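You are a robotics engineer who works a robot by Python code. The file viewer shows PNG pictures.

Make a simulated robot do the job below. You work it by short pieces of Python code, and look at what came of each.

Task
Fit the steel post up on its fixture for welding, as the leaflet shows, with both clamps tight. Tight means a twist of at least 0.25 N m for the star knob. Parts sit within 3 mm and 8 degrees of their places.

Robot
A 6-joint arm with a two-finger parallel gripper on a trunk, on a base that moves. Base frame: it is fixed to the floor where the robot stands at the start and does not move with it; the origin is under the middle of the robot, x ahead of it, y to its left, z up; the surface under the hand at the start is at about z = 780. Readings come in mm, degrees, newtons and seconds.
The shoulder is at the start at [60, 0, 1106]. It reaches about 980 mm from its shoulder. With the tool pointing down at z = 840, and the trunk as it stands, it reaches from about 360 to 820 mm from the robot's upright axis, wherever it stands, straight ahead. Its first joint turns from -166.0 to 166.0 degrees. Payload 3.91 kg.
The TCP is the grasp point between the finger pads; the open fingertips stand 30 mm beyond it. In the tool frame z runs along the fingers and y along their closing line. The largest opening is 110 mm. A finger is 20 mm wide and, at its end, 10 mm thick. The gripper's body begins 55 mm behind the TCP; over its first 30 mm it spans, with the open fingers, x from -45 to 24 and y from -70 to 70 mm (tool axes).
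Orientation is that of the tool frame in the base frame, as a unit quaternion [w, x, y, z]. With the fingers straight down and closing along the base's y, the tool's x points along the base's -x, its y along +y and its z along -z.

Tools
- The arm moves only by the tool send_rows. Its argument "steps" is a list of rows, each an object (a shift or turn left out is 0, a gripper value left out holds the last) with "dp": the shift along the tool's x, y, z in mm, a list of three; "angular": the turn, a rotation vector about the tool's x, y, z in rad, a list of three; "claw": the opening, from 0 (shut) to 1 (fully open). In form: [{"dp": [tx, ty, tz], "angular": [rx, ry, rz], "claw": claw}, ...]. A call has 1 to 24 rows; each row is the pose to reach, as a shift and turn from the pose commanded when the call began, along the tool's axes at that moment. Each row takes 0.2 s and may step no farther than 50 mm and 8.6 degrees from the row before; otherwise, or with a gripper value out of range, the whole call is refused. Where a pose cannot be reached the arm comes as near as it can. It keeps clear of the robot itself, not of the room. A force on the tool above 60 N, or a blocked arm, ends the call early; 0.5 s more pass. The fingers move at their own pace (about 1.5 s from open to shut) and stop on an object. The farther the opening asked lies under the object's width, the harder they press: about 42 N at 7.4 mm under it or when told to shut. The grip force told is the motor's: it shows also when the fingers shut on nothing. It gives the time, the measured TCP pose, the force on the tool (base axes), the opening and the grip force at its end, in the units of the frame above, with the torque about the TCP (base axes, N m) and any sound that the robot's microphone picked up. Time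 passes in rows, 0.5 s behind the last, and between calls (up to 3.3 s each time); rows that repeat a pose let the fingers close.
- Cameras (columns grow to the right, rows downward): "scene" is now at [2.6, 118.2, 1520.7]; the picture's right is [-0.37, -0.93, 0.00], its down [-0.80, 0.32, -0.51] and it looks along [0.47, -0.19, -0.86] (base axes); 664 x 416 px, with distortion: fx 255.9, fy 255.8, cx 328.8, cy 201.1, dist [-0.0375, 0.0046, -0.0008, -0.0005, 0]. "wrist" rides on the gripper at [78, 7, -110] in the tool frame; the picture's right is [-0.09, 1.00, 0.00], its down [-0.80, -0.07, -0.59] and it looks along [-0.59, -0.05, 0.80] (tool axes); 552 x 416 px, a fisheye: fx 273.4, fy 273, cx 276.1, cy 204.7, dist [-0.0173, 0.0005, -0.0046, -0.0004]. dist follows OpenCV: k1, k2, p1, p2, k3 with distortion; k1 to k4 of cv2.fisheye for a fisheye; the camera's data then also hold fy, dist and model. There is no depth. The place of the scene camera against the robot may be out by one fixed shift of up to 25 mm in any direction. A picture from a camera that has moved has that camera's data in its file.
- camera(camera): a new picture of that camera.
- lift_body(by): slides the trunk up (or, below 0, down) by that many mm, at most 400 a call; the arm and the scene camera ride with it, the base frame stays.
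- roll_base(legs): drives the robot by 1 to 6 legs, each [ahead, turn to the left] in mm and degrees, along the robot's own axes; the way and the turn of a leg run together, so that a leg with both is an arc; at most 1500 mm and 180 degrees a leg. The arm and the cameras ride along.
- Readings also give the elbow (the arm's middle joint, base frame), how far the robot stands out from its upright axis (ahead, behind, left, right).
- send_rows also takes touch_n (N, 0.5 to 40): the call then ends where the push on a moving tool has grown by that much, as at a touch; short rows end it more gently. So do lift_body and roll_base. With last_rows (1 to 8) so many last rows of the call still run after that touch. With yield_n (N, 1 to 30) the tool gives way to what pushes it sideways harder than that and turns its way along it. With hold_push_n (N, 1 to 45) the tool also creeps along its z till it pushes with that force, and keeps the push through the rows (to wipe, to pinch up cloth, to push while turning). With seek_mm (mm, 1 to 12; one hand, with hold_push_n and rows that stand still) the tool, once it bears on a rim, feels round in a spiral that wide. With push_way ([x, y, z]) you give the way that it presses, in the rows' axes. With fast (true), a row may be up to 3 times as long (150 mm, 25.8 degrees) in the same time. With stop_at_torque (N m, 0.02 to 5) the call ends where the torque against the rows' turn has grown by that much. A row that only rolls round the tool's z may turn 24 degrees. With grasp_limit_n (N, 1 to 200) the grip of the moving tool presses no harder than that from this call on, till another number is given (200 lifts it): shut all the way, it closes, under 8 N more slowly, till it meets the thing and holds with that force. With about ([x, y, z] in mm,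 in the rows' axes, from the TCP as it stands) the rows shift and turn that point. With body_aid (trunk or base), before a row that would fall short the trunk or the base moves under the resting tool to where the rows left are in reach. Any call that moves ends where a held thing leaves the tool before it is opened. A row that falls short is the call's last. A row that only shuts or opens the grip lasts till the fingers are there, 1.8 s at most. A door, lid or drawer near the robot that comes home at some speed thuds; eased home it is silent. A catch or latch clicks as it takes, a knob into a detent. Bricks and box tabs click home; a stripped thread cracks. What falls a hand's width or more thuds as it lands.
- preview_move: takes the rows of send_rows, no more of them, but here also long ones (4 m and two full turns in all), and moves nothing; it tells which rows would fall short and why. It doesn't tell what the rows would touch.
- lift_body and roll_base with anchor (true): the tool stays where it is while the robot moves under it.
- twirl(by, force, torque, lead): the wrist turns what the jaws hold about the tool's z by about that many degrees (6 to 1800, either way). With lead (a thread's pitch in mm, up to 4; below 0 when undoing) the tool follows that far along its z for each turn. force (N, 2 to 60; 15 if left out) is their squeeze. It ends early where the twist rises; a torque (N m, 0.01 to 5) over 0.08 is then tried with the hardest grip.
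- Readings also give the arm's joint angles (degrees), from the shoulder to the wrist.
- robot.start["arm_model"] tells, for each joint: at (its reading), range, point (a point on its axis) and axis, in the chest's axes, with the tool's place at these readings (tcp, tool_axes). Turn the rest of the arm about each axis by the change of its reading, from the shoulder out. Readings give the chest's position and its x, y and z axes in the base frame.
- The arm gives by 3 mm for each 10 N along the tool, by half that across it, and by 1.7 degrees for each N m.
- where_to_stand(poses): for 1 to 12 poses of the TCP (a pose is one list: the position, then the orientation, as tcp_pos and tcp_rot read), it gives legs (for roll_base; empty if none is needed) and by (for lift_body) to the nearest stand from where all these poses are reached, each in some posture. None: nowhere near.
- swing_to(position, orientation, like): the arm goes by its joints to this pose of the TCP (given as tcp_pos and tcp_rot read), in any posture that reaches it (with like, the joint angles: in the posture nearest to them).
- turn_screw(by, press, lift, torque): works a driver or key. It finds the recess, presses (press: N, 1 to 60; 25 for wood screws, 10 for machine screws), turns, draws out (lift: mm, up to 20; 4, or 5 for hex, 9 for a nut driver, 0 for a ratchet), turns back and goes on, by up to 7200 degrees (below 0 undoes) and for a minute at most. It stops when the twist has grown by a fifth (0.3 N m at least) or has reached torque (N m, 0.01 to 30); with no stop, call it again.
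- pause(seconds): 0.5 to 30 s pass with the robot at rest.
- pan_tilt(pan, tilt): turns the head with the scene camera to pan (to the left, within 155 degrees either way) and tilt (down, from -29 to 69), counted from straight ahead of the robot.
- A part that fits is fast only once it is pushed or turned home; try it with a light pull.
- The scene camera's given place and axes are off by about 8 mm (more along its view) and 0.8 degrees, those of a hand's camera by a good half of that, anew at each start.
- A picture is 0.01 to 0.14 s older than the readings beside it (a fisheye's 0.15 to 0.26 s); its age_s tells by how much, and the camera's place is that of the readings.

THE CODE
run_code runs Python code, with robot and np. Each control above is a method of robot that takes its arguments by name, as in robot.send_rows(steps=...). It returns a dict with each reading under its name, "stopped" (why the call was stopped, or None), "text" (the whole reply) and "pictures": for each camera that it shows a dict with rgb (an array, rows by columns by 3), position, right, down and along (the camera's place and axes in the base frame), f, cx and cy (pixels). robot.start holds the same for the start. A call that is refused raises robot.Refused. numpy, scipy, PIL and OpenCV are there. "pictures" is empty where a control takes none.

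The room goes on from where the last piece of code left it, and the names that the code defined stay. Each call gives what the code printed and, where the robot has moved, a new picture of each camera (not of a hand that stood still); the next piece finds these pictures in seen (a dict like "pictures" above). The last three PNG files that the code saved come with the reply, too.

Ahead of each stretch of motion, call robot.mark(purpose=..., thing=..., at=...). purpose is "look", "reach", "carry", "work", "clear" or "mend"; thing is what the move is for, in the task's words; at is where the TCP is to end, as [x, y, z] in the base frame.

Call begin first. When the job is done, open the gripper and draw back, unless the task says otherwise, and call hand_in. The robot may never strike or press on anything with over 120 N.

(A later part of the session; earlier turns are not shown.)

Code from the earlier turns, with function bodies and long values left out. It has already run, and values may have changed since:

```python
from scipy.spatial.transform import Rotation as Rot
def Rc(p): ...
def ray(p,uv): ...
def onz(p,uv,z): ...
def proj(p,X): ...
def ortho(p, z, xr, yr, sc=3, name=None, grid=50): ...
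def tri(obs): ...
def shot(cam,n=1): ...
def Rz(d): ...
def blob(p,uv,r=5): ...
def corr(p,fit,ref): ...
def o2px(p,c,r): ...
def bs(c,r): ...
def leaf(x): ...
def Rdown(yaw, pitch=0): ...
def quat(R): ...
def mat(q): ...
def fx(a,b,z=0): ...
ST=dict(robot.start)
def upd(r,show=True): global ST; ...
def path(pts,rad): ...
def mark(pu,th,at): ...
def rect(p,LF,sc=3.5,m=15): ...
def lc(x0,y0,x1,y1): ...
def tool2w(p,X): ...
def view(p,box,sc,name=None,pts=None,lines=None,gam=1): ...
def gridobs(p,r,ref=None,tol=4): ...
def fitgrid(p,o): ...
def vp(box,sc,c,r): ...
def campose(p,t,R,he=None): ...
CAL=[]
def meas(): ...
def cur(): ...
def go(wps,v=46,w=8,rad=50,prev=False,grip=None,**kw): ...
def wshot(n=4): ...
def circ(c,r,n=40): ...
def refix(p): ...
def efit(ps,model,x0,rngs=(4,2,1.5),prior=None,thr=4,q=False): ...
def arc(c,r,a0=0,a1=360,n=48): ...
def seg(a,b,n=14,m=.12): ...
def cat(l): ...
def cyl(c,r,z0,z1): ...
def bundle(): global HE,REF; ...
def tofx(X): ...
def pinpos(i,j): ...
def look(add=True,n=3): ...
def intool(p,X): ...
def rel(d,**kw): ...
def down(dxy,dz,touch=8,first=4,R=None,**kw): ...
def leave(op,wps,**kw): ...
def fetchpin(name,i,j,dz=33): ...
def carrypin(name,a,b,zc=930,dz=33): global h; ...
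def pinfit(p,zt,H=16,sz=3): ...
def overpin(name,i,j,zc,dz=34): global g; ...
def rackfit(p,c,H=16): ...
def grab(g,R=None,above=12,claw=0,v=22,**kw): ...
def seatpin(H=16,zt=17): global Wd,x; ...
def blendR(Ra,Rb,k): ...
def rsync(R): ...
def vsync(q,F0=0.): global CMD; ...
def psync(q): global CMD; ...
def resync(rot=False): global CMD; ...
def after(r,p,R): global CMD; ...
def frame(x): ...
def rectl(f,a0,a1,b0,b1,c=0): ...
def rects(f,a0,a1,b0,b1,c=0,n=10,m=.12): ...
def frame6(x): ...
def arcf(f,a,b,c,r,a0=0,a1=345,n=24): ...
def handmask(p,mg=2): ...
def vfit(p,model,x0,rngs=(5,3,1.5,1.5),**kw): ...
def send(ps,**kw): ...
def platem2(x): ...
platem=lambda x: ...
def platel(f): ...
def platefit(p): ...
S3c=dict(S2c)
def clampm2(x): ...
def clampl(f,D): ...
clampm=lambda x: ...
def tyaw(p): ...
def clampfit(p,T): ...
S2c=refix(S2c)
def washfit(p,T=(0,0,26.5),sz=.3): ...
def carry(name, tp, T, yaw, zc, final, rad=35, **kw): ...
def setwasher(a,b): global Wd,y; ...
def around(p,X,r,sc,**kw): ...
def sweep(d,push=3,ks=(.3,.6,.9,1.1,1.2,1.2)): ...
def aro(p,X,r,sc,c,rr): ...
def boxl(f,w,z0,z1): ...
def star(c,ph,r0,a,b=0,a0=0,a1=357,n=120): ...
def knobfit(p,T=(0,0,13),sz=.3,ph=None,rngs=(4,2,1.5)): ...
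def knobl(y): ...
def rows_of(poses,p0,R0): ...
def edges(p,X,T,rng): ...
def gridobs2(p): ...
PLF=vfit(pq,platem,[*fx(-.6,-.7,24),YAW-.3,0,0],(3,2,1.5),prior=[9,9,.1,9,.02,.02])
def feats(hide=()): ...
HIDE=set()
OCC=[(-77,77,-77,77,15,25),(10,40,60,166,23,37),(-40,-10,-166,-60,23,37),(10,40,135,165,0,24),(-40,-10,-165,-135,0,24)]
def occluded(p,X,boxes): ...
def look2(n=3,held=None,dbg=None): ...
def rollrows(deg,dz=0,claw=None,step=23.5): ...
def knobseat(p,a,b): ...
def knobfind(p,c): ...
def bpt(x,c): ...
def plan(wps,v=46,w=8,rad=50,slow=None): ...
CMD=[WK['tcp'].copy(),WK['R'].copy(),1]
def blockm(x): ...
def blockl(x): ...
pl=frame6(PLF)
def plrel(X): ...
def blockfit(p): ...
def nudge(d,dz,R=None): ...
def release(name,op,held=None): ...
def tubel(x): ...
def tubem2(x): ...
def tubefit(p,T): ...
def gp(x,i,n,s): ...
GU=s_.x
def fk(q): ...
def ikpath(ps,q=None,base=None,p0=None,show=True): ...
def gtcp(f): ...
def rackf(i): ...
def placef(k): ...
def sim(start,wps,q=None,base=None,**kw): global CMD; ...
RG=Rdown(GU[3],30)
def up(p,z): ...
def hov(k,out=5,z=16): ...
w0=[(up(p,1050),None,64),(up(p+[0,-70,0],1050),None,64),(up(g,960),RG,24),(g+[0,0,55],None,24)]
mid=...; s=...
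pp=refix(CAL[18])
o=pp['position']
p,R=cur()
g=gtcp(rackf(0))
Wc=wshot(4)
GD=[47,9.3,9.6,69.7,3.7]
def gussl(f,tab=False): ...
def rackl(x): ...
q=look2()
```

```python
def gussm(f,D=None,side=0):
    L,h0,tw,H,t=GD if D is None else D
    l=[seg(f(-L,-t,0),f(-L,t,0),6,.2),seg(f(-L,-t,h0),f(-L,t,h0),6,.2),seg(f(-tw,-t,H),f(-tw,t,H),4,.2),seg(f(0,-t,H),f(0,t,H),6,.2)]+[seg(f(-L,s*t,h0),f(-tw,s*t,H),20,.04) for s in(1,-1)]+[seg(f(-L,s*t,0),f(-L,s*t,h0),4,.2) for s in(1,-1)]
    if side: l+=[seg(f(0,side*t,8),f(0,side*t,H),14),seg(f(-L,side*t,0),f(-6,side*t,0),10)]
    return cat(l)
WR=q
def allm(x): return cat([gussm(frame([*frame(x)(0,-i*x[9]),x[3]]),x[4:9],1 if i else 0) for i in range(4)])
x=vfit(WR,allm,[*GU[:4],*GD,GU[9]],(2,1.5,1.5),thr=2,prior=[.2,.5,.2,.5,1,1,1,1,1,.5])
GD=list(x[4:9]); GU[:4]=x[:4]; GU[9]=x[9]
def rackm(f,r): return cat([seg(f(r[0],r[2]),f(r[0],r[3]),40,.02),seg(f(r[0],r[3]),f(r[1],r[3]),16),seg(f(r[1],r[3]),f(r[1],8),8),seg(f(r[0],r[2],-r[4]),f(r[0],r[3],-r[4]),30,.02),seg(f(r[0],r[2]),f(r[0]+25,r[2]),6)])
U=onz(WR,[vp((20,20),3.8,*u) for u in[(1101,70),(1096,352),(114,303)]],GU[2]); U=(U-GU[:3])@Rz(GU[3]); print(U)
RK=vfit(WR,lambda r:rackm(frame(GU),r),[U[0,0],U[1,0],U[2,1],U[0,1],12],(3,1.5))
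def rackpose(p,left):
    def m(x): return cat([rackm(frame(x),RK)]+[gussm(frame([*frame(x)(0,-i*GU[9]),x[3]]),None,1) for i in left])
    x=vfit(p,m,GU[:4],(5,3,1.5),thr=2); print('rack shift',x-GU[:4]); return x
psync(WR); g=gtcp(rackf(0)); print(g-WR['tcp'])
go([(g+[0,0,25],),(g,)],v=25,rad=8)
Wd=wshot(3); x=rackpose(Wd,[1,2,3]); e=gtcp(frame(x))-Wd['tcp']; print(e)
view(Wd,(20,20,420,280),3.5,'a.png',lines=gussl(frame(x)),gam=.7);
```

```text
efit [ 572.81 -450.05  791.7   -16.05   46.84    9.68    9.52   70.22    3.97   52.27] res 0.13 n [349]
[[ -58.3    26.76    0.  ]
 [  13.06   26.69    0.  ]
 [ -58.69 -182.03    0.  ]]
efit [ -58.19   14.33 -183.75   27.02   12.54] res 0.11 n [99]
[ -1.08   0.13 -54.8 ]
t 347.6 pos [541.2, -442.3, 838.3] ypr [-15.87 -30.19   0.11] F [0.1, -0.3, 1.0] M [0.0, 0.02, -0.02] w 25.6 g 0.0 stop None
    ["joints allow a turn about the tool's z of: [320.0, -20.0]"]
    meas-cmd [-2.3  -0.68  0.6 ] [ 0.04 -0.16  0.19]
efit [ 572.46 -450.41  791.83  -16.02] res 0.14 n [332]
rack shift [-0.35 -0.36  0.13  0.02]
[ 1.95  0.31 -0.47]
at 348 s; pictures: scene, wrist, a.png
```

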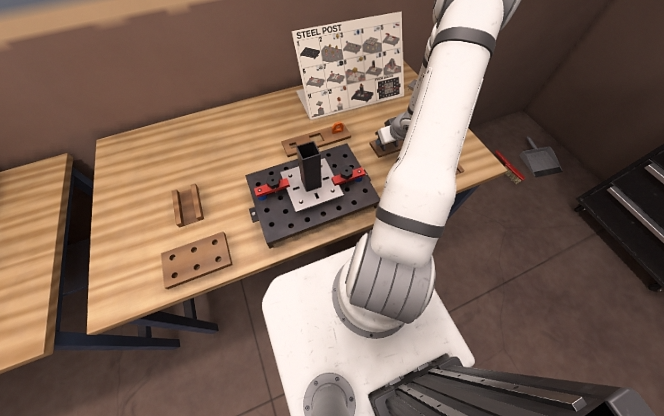

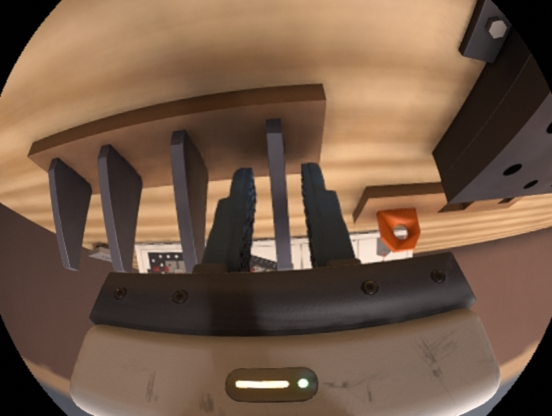

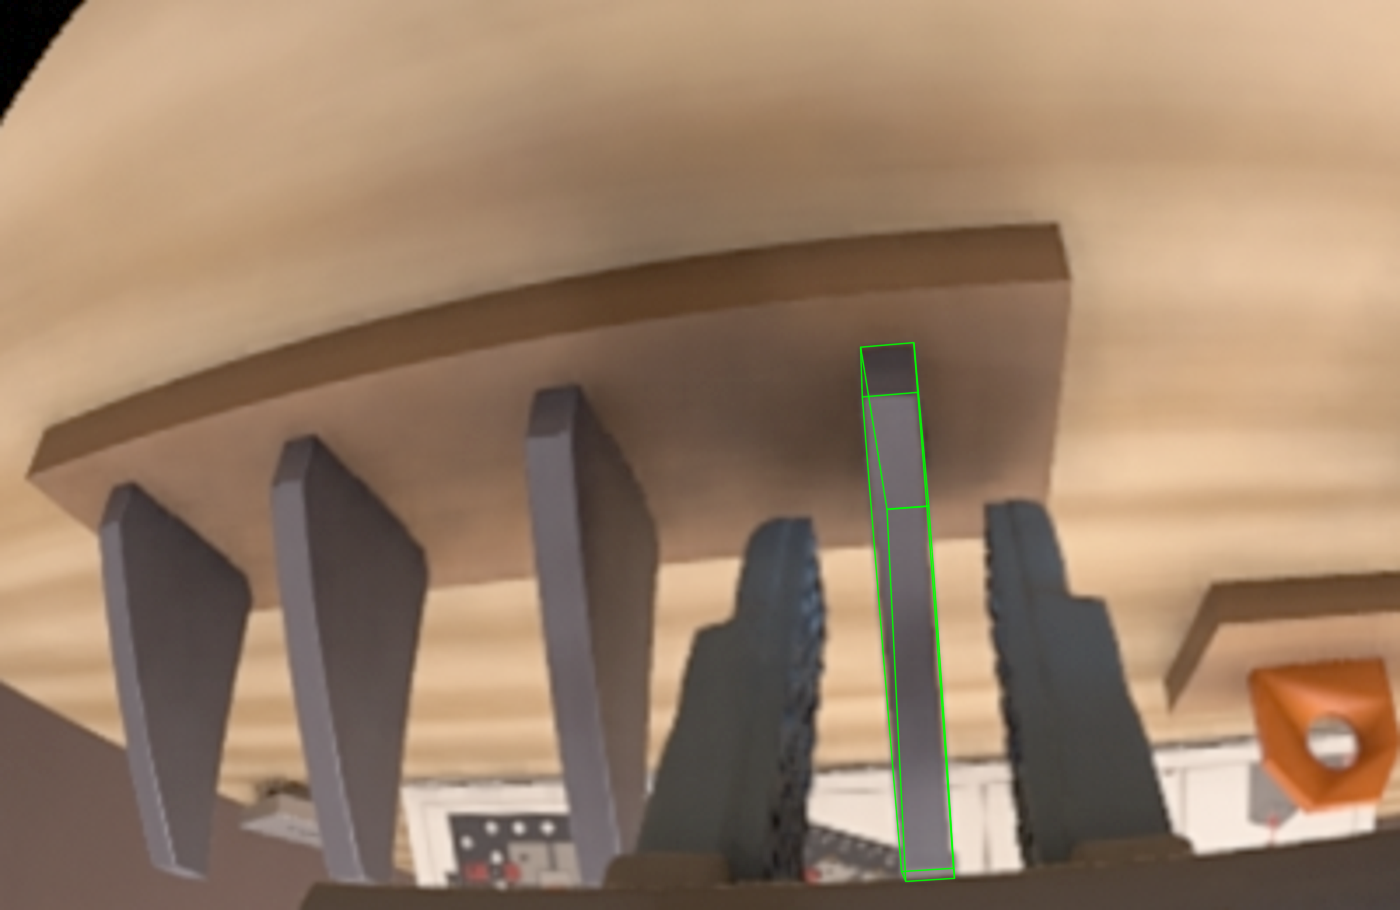

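```python
def gussgrip(i,e):
    global GT,GR
    p,R=cur(); lat=R[:,1]*(e@R[:,1])*.8
    send(([(p+lat,R,None)] if np.linalg.norm(lat)>.5 else [])+[(p+lat*(np.linalg.norm(lat)>.5),R,0)]); assert 5<ST['width']<9
    w=wshot(3); x=rackpose(w,range(i+1,4)); o=frame(x)(0,-i*GU[9])
    x2=vfit(w,lambda z:gussm(frame6([z[0],z[1],o[2],z[2],z[3],0])),[o[0],o[1],x[3],0],(2,1.5),thr=2,prior=[2,2,.5,.5]); print('own shift',x2[:2]-o[:2])
    GT=intool(w,[x2[0],x2[1],o[2]]); GR=w['R'].T@Rz(x[3]); print('GT',GT,'tcp in gusset',-GR.T@GT); return w
def hovp(k,out,z):
    f,yw=placef(k); R=Rdown(yw,30); return f(-out,0,z)-R@GT,R
Wg=gussgrip(0,e); p,R=cur()
t,Rt=hovp(1,4,15); mark('carry','gusset 1',hovp(1,0,0)[0])
wps=[(p+[0,0,60],),(up(p,975),),(up(fx(-10,-200),985),Rdown(30,30)),(up(hovp(1,14,0)[0],975),Rt),(t,)]
ikpath(plan(wps,rad=35,w=12)); go(wps,rad=35,w=12,fast=True)
```

```text
t 348.5 pos [543.4, -440.0, 837.1] ypr [-15.74 -30.2    0.08] F [-1.0, -0.6, 0.6] M [-0.01, 0.02, -0.02] w 7.4 g 42.0 stop None
    ["joints allow a turn about the tool's z of: [320.0, -20.0]"]
    meas-cmd [ 1.33  1.46 -1.02] [-0.   -0.12  0.25]
efit [ 574.96 -449.05  791.68  -15.97] res 0.13 n [348]
rack shift [ 2.16  1.01 -0.02  0.07]
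efit [ 575.15 -449.22  -15.94   -0.28] res 0.17 n [29]
own shift [ 0.19 -0.17]
GT [-5.69 -0.29 55.89] tcp in gusset [-33.06   0.12  45.42]
n 17 end [  24.   32.  129.   44.   41. -153.] min [  24.   22.  117.   37.   19. -153.] max [  43.   46.  129.  108.   49. -106.] step [ 5.  6.  3. 15.  6. 16.] err 0.0
t 352.1 pos [529.7, -189.3, 909.4] ypr [ 73.47 -29.82  -0.14] F [-0.1, -0.2, -0.6] M [-0.03, 0.02, 0.0] w 7.3 g 41.9 stop None
    ["joints allow a turn about the tool's z of: [320.0, -20.0]"]
    meas-cmd [-0.56 -0.57  0.69] [-0.21 -0.07 -0.18]
at 352 s; pictures: scene, wrist
```

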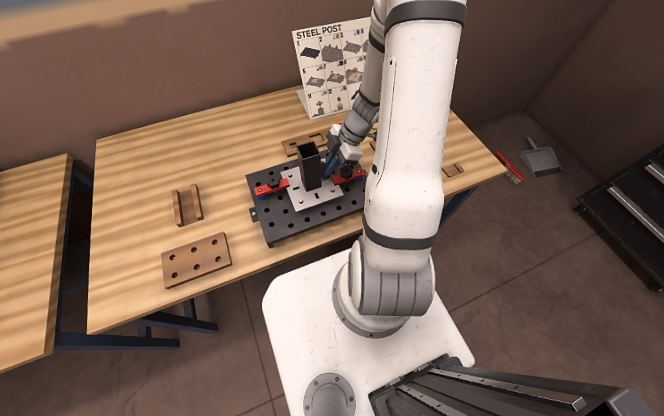

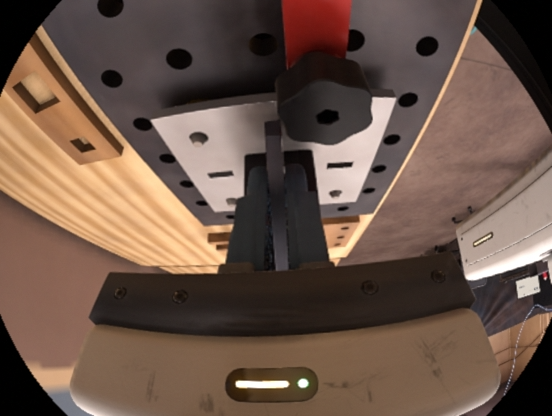

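```python
GH=(-45,40,-7,7,-10,60)
def gussfit(p,k):
    # in-hand pose as gripped, checked against the picture
    M=p['R']@GR; o=tool2w(p,GT)
    mk=lambda z:(lambda a,b,c=0:o+M@(Rot.from_rotvec(np.radians([z[2],0,0])).apply([a,b,c])+[z[0],z[1],0]))
    z=vfit(p,lambda z:gussm(mk(z)),[0,0,0],(2,1.5),thr=2,prior=[2,2,1],q=True); f=mk(z)
    f0,yw=placef(k); e=(f(-22.4,0,-4)-f0(-22.4,0,-4))@Rz(yw); ang=np.degrees(Rot.from_matrix(Rz(yw).T@M).as_rotvec())+[z[2],0,0]
    print('slip',z,'tab error (in,side,up)',e,'angles',ang); return f,e
Wc=look2(held=GH); f,e=gussfit(Wc,1)
view(Wc,(100,10,460,280),4,'a.png',lines=gussl(f)+platel(pl),gam=.8);
```

```text
look2 n 356 res 0.14 d [ 0.05  0.26  0.49  0.05 -0.03 -0.06] fx [ -1.47 -63.53  85.74] ypr [ 73.45 -29.88  -0.15]
slip [-0.11  0.05  0.3 ] tab error (in,side,up) [-4.66  0.41 16.26] angles [ 0.13  0.36 -0.44]
at 352 s; pictures: a.png
```

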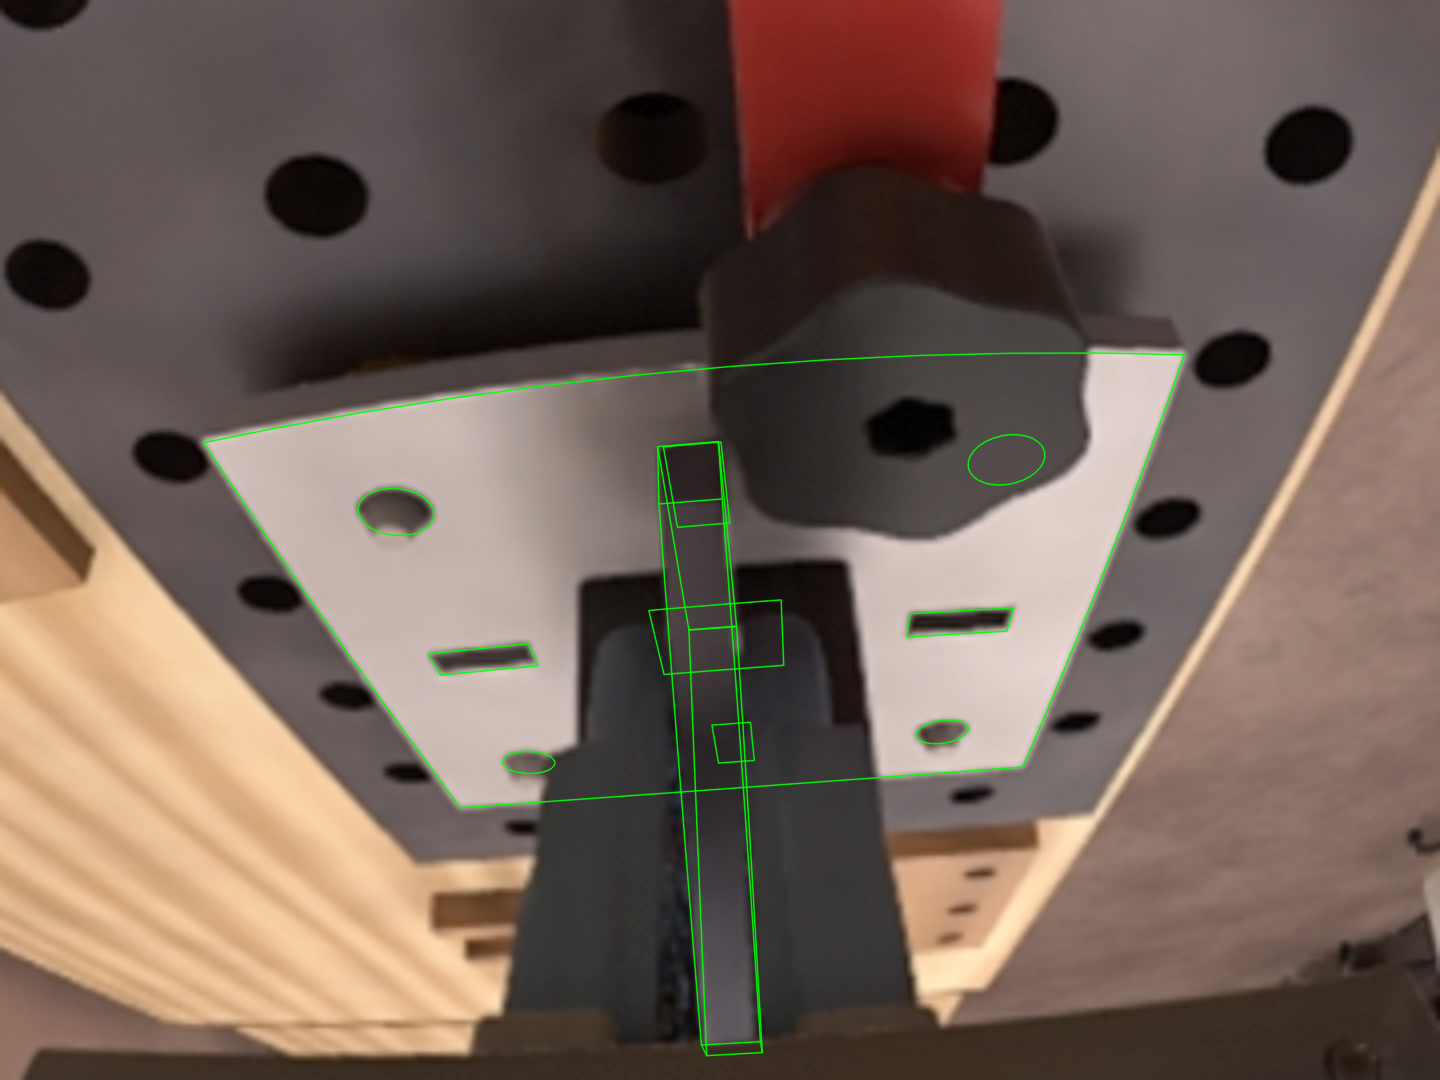

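```python
def placef(k):
    yw=PLF[3]+90*k; return frame([*(PLF[:3]+Rz(yw)@[-26,0,0]),yw]),yw
def gussin(k):
    global Wd,f,e
    yw=placef(k)[1]; psync(Wc); nudge(-(Rz(yw)@e)*.85,e[2]-11)
    Wd=look2(held=GH); f,e=gussfit(Wd,k); assert np.abs(e[:2]).max()<2.5
    psync(Wd); down(-(Rz(yw)@e)*.7,e[2]+2,touch=5,first=.4)
    Wd=look2(held=GH); f,e=gussfit(Wd,k)
f,e=gussfit(Wc,1); gussin(1)
```

```text
slip [-0.11  0.05  0.3 ] tab error (in,side,up) [-4.26  0.41 16.26] angles [ 0.13  0.36 -0.44]
t 352.8 pos [532.7, -185.0, 902.9] ypr [ 73.47 -29.82  -0.14] F [0.0, 0.1, -1.0] M [-0.02, 0.0, 0.02] w 7.3 g 41.8 stop None
    ["joints allow a turn about the tool's z of: [320.0, -10.0]"]
    meas-cmd [ 1.59  0.66 -1.73] [-0.16 -0.05 -0.14]
look2 n 342 res 0.14 d [-1.6  -1.09  0.24  0.07 -0.04  0.03] fx [ -1.   -60.33  78.98] ypr [ 73.52 -29.88  -0.13]
slip [0.1  0.02 0.29] tab error (in,side,up) [-0.85 -0.05  9.5 ] angles [ 0.13  0.36 -0.36]
t 354.4 pos [532.4, -184.6, 893.2] ypr [ 73.47 -29.82  -0.14] F [0.2, -0.9, -1.7] M [-0.01, 0.0, 0.02] w 7.3 g 42.0 stop stopped in row 4: the force on the tool changed by as much as was asked; the commanded pose now lies on the row's line, as far along as the tool got
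    ["joints allow a turn about the tool's z of: [320.0, -10.0]", "stopped in row 4: the force on the tool changed by as much as was asked; the commanded pose now lies on the row's line, as far along as the tool got"]
look2 n 320 res 0.14 d [-1.11 -0.44  0.23  0.06  0.02 -0.  ] fx [ -1.1  -59.27  69.27] ypr [ 73.48 -29.89  -0.15]
slip [0.09 0.01 0.25] tab error (in,side,up) [ 0.21  0.03 -0.21] angles [ 0.09  0.35 -0.4 ]
at 354 s; pictures: scene, wrist
```

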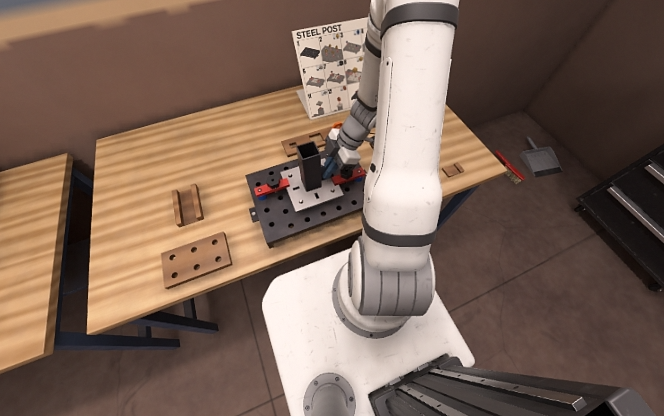

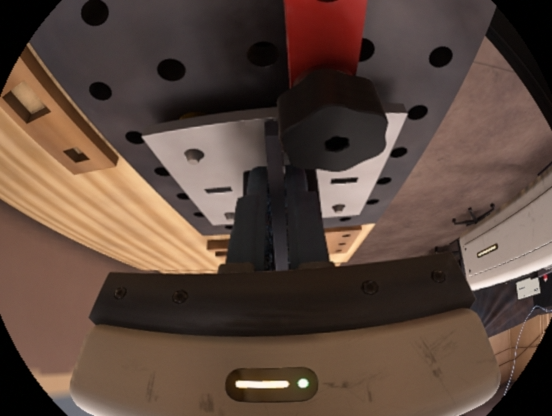

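```python
q=release('gusset 1',22,GH); HIDE.add(3); OCC.append((-5,5,-74,-25,24.5,70))
p,R=cur(); g=gtcp(rackf(1)); mark('reach','gusset 2',g)
wps=[(p+Rz(placef(1)[1])@[-25,0,75],None,22),(up(fx(0,-210),975),Rdown(30,30),22),(up(g,945),RG,26),(g,None,26)]
ikpath(plan(wps,rad=35,w=12)); go(wps,rad=35,w=12,fast=True)
```

```text
t 354.9 pos [532.5, -184.6, 893.0] ypr [ 73.47 -29.82  -0.14] F [-0.2, -0.2, 1.2] M [0.02, 0.0, -0.02] w 22.8 g 0.0 stop None
    ['mean force: [0.22, -0.14, -0.65]', "joints allow a turn about the tool's z of: [320.0, -10.0]"]
    meas-cmd [ 0.1  0.  -0.2] [-0.09 -0.03 -0.08]
look2 n 282 res 0.14 d [-1.04 -0.47  0.32  0.06  0.05  0.03] fx [ -0.94 -59.25  69.17] ypr [ 73.5  -29.87  -0.11]
n 17 end [  45.   48.  110.   90.   21. -132.] min [  23.   24.  110.   37.   21. -155.] max [  45.   48.  129.   90.   48. -106.] step [5. 5. 4. 8. 5. 8.] err 0.0
t 358.5 pos [530.5, -492.0, 838.3] ypr [-16.16 -29.9    0.39] F [0.5, -0.4, -0.1] M [0.02, 0.04, 0.03] w 25.8 g 0.1 stop None
    ["joints allow a turn about the tool's z of: [300.0, -40.0]"]
    meas-cmd [ 1.45 -0.15  0.6 ] [ 0.35 -0.    0.14]
at 359 s; pictures: scene, wrist
```

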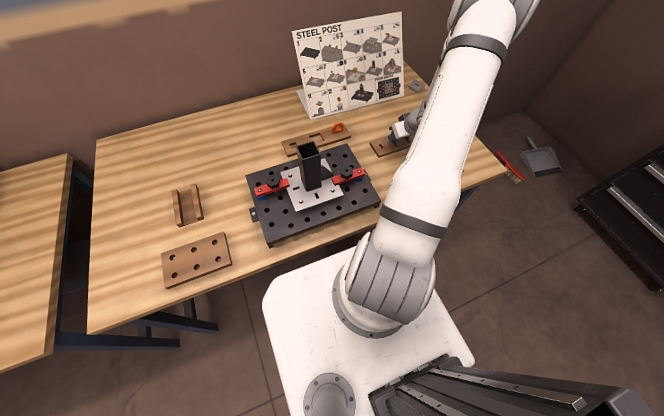

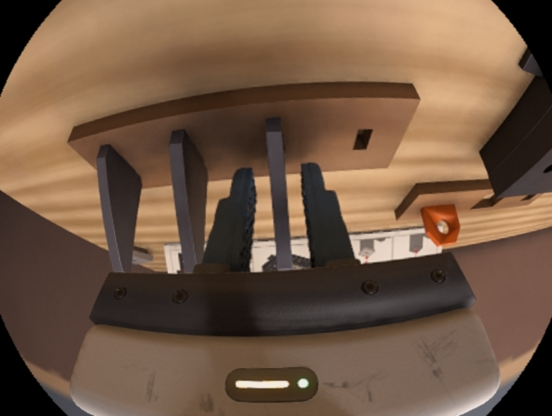

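```python
Wd=wshot(3); x=rackpose(Wd,[2,3]); fg=frame([*frame(x)(0,-GU[9]),x[3]]); e=gtcp(fg)-Wd['tcp']; print(e,e@Wd['R'])
view(Wd,(70,40,450,280),3.5,'a.png',lines=gussl(fg)+[rectl(frame(x),-32.5,-11.5,-4.5,4.5)],gam=.7);
Sn=dict(S2c); Sn['rgb']=shot('scene',3)['rgb']; view(Sn,(240,125,400,250),7,'b.png',gam=.7);
```

```text
efit [ 575.01 -449.49  791.92  -16.05] res 0.13 n [258]
rack shift [ 2.21  0.56  0.22 -0.01]
[ 0.75  0.71 -0.38] [-0.26  0.89  0.59]
at 359 s; pictures: a.png, b.png
```

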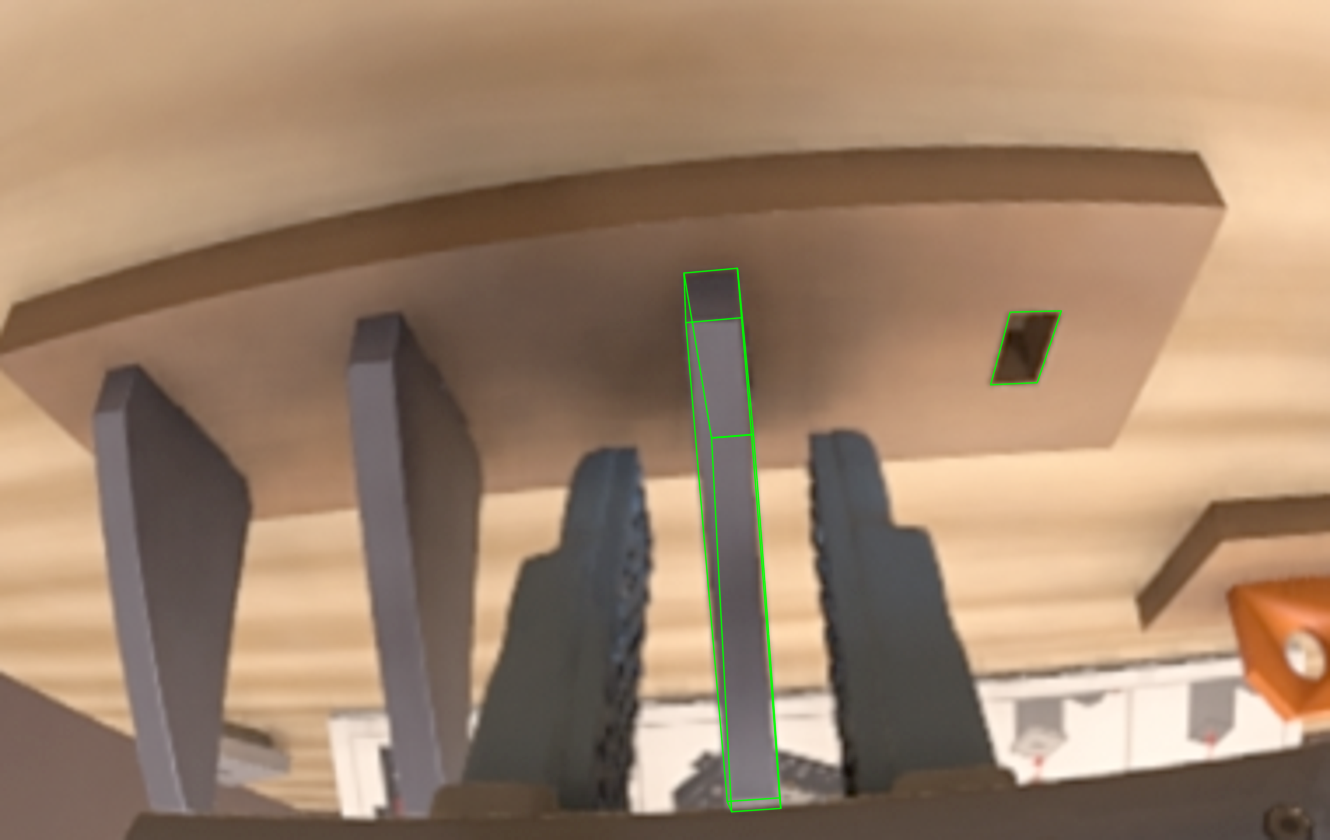

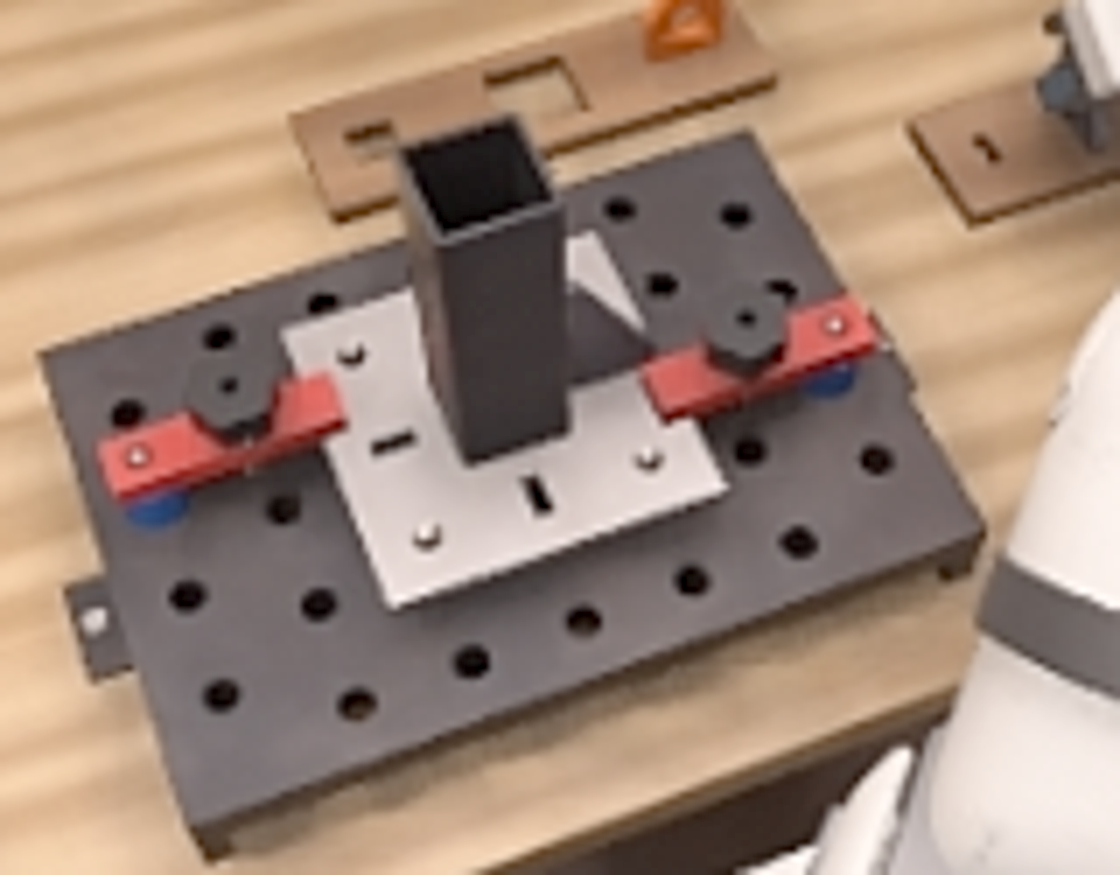

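```python
Wg=gussgrip(1,e); p,R=cur()
t,Rt=hovp(-1,4,15); mark('carry','gusset 2',hovp(-1,0,0)[0])
wps=[(p+[0,0,90],),(up(fx(85,-280),1050),Rdown(-25,25)),(up(fx(60,-60),1085),Rdown(-65,18)),(up(hovp(-1,40,0)[0],1085),Rt),(up(hovp(-1,10,0)[0],970),Rt),(t,)]
ikpath(plan(wps,rad=50,w=12,v=52)); go(wps,rad=50,w=12,v=52,fast=True)
```

```text
t 359.4 pos [530.7, -491.9, 837.8] ypr [-16.16 -29.9    0.39] F [-0.2, -0.2, -0.1] M [-0.01, -0.02, -0.02] w 7.8 g 41.8 stop None
    ["joints allow a turn about the tool's z of: [300.0, -40.0]"]
    meas-cmd [ 0.44 -0.63 -0.32] [ 0.27 -0.    0.1 ]
efit [ 574.87 -449.32  792.18  -16.06] res 0.13 n [265]
rack shift [ 2.06  0.73  0.47 -0.01]
efit [ 560.31 -500.31  -16.24    0.23] res 0.22 n [33]
own shift [-0.09 -0.76]
GT [-3.93 -0.13 54.9 ] tcp in gusset [-30.78  -0.11  45.62]
n 21 end [-24.  32. 128. -44.  41. 153.] min [ -27.    7.  110.  -44.   21. -131.] max [ 45.  48. 128.  89.  63. 153.] step [ 9.  7.  4. 17.  8. 32.] err 0.0
t 363.8 pos [566.1, -70.7, 908.9] ypr [-106.44  -30.15    0.05] F [-0.4, 1.1, -1.1] M [0.05, 0.0, -0.03] w 7.7 g 41.5 stop None
    ["joints allow a turn about the tool's z of: [20.0, -320.0]"]
    meas-cmd [ 0.58 -0.15  0.17] [-0.16  0.    0.  ]
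at 364 s; pictures: scene, wrist
```

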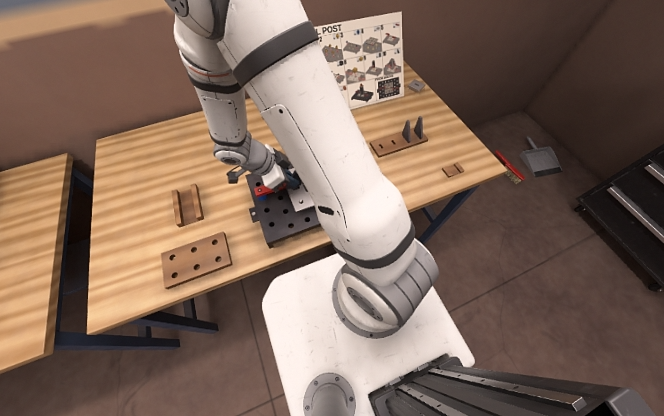

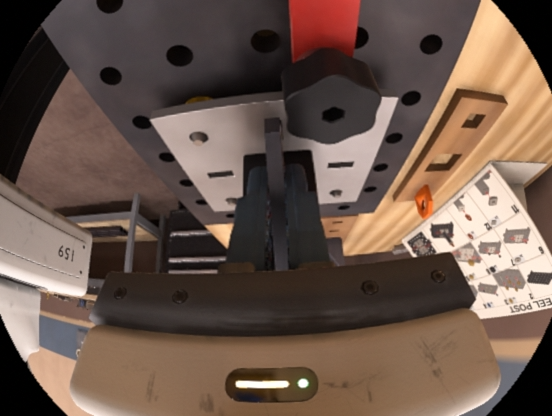

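```python
Wc=look2(held=GH); f,e=gussfit(Wc,-1)
view(Wc,(100,10,460,280),3.5,'a.png',lines=gussl(f)+platel(pl),gam=.8);
```

```text
look2 n 348 res 0.13 d [-0.54  1.04 -0.04 -0.09  0.02 -0.01] fx [-0.23 61.1  84.71] ypr [-106.44  -30.23   -0.01]
slip [-0.22  0.13  0.55] tab error (in,side,up) [-4.88 -0.06 15.13] angles [ 0.27 -0.32 -0.09]
at 364 s; pictures: a.png
```

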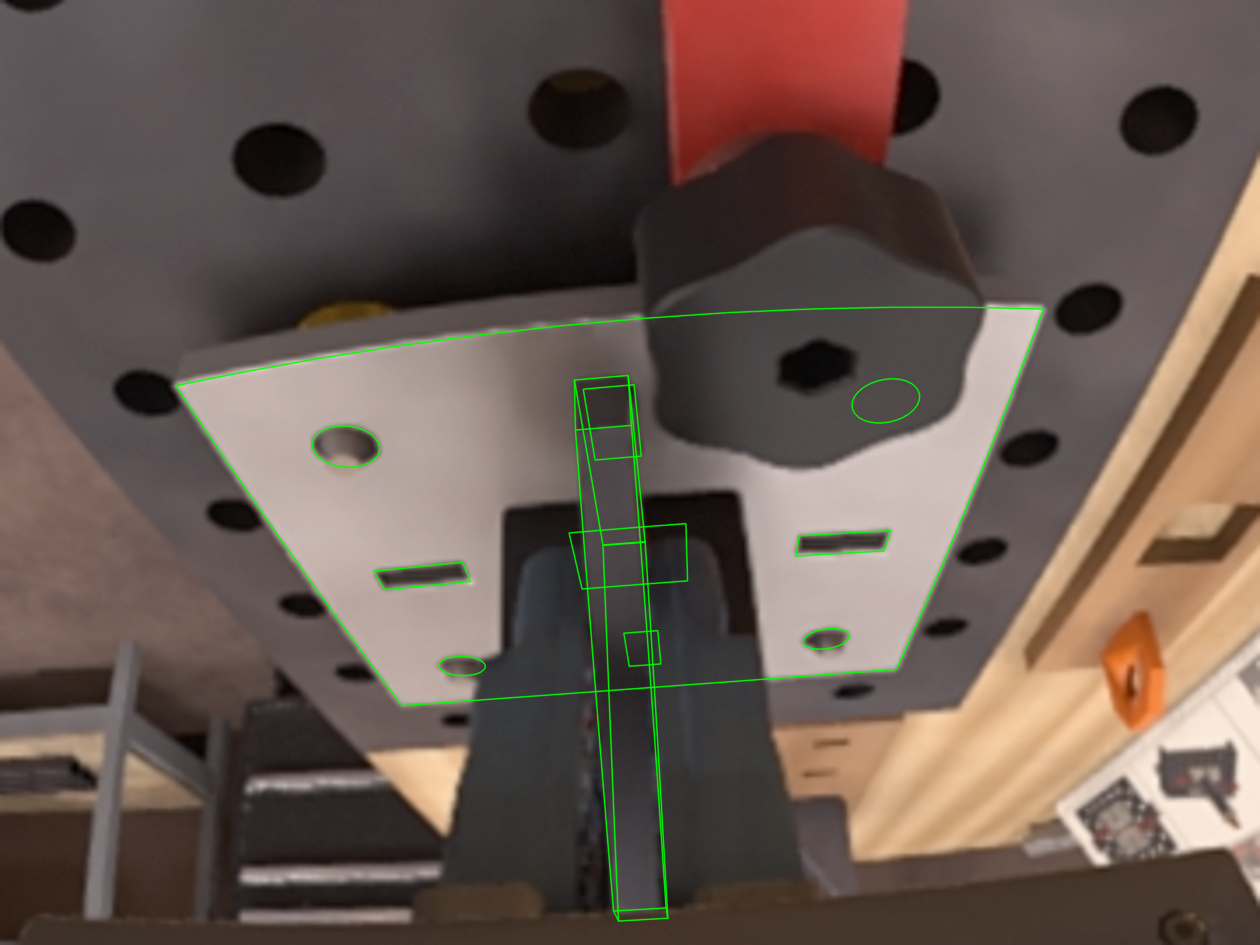

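```python
gussin(-1)
```

```text
t 364.5 pos [563.3, -73.7, 903.9] ypr [-106.19  -30.21    0.07] F [0.2, -0.2, -0.7] M [-0.02, -0.02, -0.01] w 7.7 g 42.0 stop None
    ["joints allow a turn about the tool's z of: [10.0, -320.0]"]
    meas-cmd [-1.13 -0.05 -0.83] [-0.18 -0.    0.27]
look2 n 332 res 0.14 d [ 0.11  0.72 -0.04 -0.01  0.07 -0.07] fx [-1.38 57.31 79.71] ypr [-106.36  -30.27   -0.01]
slip [-0.23  0.21  0.66] tab error (in,side,up) [-1.07 -1.08 10.14] angles [ 0.39 -0.36 -0.  ]
t 365.9 pos [564.2, -74.7, 894.4] ypr [-106.33  -29.98   -0.01] F [-0.1, 0.1, -1.1] M [0.0, 0.04, -0.01] w 7.7 g 41.9 stop stopped in row 4: the force on the tool changed by as much as was asked; the commanded pose now lies on the row's line, as far along as the tool got
    ["joints allow a turn about the tool's z of: [10.0, -320.0]", "stopped in row 4: the force on the tool changed by as much as was asked; the commanded pose now lies on the row's line, as far along as the tool got"]
look2 n 324 res 0.15 d [ 0.35  0.1  -0.88 -0.19  0.08 -0.04] fx [ 0.17 56.07 69.37] ypr [-106.37  -30.27   -0.03]
slip [-0.36  0.13  0.59] tab error (in,side,up) [ 0.04  0.38 -0.21] angles [ 0.3  -0.36 -0.03]
at 366 s; pictures: scene, wrist
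```

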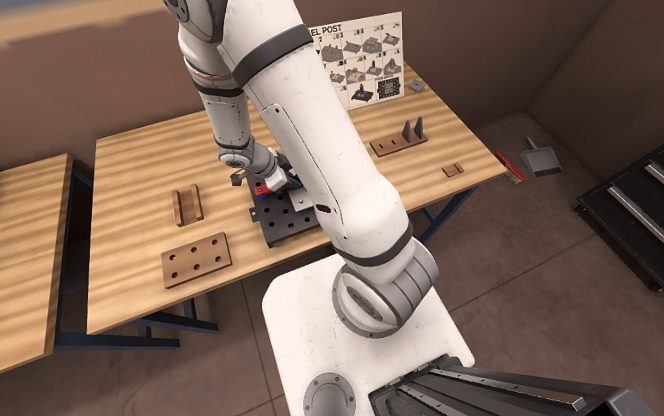

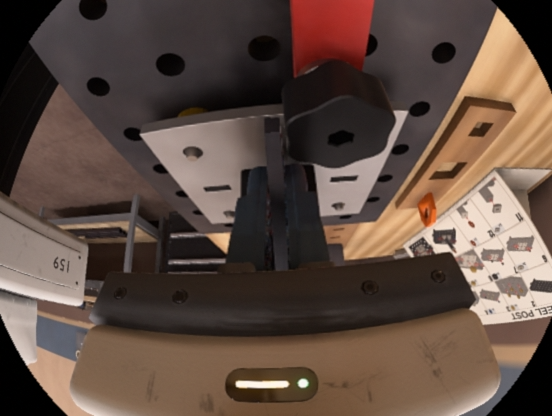

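```python
q=release('gusset 2',22,GH); HIDE.add(2); OCC.append((-5,5,25,74,24.5,70))
def drive(b,legs):
    x,y,h=b
    for d,t in legs:
        for k in range(50): h+=t/100; x+=d/50*np.cos(np.radians(h)); y+=d/50*np.sin(np.radians(h)); h+=t/100
    return [x,y,h]
LEGS=[[20,-95],[235,0],[60,107]]
B2=drive(ST['robot x, y, heading'],LEGS); ax=np.array([B2[0],B2[1],0])+Rz(B2[2])@[60,0,0]; print(B2,ax@Rz(-16.1))
print('cart',onz(S3c,[(578,210),(655,290)],0),'leg',onz(S3c,[(421,240)],0),onz(S3c,[(470,187)],750))
p,R=cur(); g=gtcp(rackf(2))
wA=[(p+Rz(placef(-1)[1])@[-25,0,75],None,22),(up(hovp(-1,40,0)[0],1065),None,22),(up(fx(60,-60),1065),Rdown(-65,18),22),(up(fx(85,-350),990),Rdown(-20,28),26),(up(g,930),RG,26),(g,None,26)]
q1,s=sim(None,wA,rad=50,w=12,v=52)
q1,s=sim(s,[(g+[0,0,140],)],q1)
P_,R_,_=fk(q1); s2=(Rz(B2[2])@P_+[B2[0],B2[1],1105.7],Rz(B2[2])@R_); print(s2[0],tofx(s2[0]))
t,Rt=hovp(2,4,15)
mid=[(up(fx(130,-260),1010),Rdown(60,25)),(up(fx(140,-100),1010),Rdown(125,30)),(up(hovp(2,25,0)[0],990),Rt)]
q2,s=sim(s2,mid+[(t,Rt)],q1,B2,rad=40,w=12)
g=gtcp(rackf(3))
q2,s=sim(s,mid[::-1]+[(up(g,950),RG),(g,RG)],q2,B2,rad=40,w=12)
t,Rt=hovp(0,4,15)
q2,s=sim(s,[(g+[0,0,70],),(up(fx(60,-330),1000),Rdown(-16,5)),(up(fx(-40,-190),1000),Rdown(-16,5)),(up(fx(-100,-60),990),Rdown(-16,25)),(up(hovp(0,20,0)[0],970),Rt),(t,Rt)],q2,B2,rad=40,w=12)
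```

```text
t 366.5 pos [564.4, -74.7, 894.2] ypr [-106.33  -29.98   -0.01] F [-0.2, -0.4, 0.7] M [0.03, 0.01, 0.04] w 22.3 g 0.1 stop None
    ['mean force: [-0.14, -0.04, -0.67]', "joints allow a turn about the tool's z of: [10.0, -320.0]"]
    meas-cmd [ 0.2  0.  -0.2] [ 0.08 -0.    0.01]
look2 n 280 res 0.14 d [ 0.41  0.09 -0.85 -0.16  0.06 -0.03] fx [ 0.43 56.13 69.19] ypr [-106.37  -30.23   -0.03]
[np.float64(84.97172915592577), np.float64(-287.6627759439358), -4.7000000000005] [ 220.23 -240.96    0.  ]
cart [[ -284.18 -1733.29     0.  ]
 [ -844.33 -1571.31     0.  ]] leg [ 263.02 -714.26    0.  ] [ 242.13 -591.14  750.  ]
n 21 end [  49.   51.  102.   75.   23. -119.] min [ -28.    9.  102.  -46.   15. -119.] max [ 49.  51. 128.  75.  59. 155.] step [10.  6.  6. 23.  8. 36.] err 0.0
n 8 end [ 49.  36. 103.  50.  30. -91.] min [  49.   36.  102.   50.   23. -119.] max [ 49.  51. 104.  75.  30. -91.] step [0. 5. 1. 8. 2. 9.] err 0.0
[ 565.15 -730.17  977.8 ] [ 182.84 -573.54  153.65]
n 22 end [ -17.   46.   96.   15.   66. -161.] min [ -17.   24.   92.   13.   30. -161.] max [ 49.  46. 117.  50.  75. -91.] step [5. 3. 4. 3. 5. 6.] err 0.0
n 24 end [  42.   42.  132.  143.   25. -172.] min [ -17.   22.   92.   14.   16. -172.] max [  42.   46.  134.  143.   75. -112.] step [ 5.  6.  4. 20.  6. 18.] err 0.0
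n 19 end [ -45.   28.  142. -105.   26.  159.] min [ -47.    3.  130. -105.    9. -172.] max [ 42.  42. 150. 143.  30. 159.] step [13.  7.  5. 57. 12. 63.] err 0.0
at 367 s; pictures: scene, wrist
```

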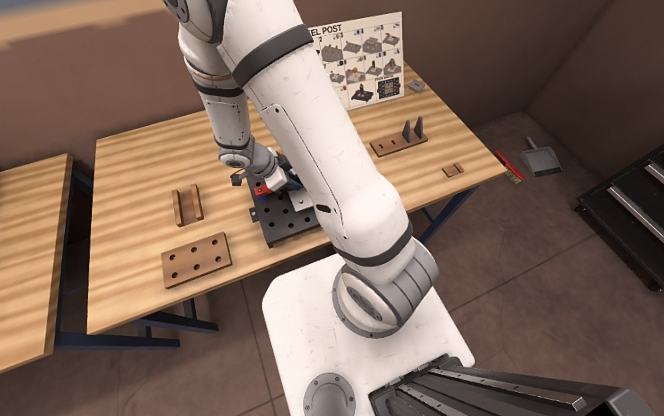

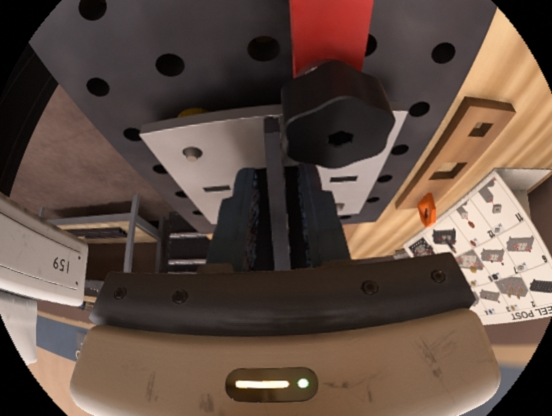

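```python
g=gtcp(rackf(2)); mark('reach','gusset 3',g)
go(wA,rad=50,w=12,v=52,fast=True)
```

```text
t 371.0 pos [513.8, -543.1, 839.7] ypr [-16.36 -30.01  -0.26] F [-0.5, -0.5, 0.4] M [0.01, -0.01, 0.01] w 25.6 g 0.0 stop None
    ["joints allow a turn about the tool's z of: [290.0, -50.0]"]
    meas-cmd [-0.8  -1.01  2.  ] [-0.22  0.05 -0.38]
at 371 s; pictures: scene, wrist
```

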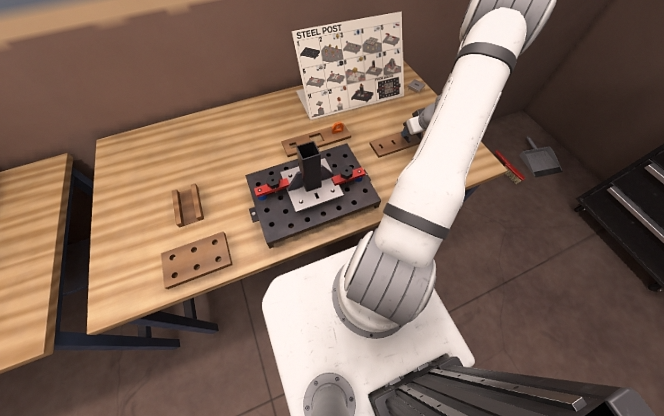

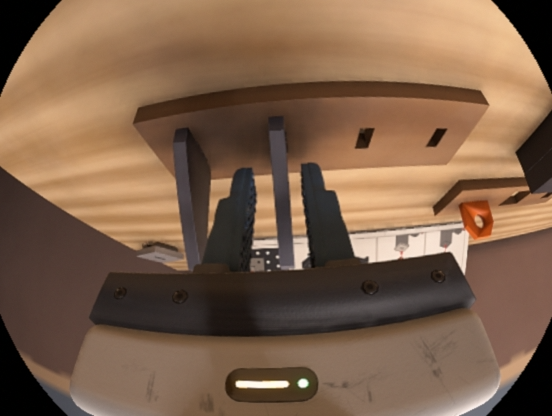

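```python
def rackpose(p,left,x0=None,rngs=(5,3,1.5)):
    left=list(left); empty=range(0,3-len(left))
    def m(x): return cat([rackm(frame(x),RK),seg(frame(x)(RK[0],RK[2]),frame(x)(RK[1] if not left else RK[0]+20,RK[2]),16)]+[gussm(frame([*frame(x)(0,-i*GU[9]),x[3]]),None,1) for i in left]+[rects(frame(x),-32.5,-11.5,-i*GU[9]-4.5,-i*GU[9]+4.5,0,6,.25) for i in empty])
    x=vfit(p,m,GU[:4] if x0 is None else x0,rngs,thr=2); print('rack shift',x-GU[:4]); return x
Wd=wshot(3); x=rackpose(Wd,[3]); fg=frame([*frame(x)(0,-2*GU[9]),x[3]]); e=gtcp(fg)-Wd['tcp']; print(e,e@Wd['R'])
view(Wd,(110,40,490,280),3.5,'a.png',lines=gussl(fg)+[rectl(frame(x),-32.5,-11.5,-4.5,4.5)],gam=.7);
Sn=dict(S2c); Sn['rgb']=shot('scene',3)['rgb']; view(Sn,(240,125,400,250),6,'b.png',gam=.7);
```

```text
efit [ 574.16 -449.73  791.6   -16.02] res 0.14 n [234]
rack shift [ 1.35  0.32 -0.1   0.03]
[ 2.19  1.31 -2.1 ] [-0.46  1.89  2.67]
at 371 s; pictures: a.png, b.png
```

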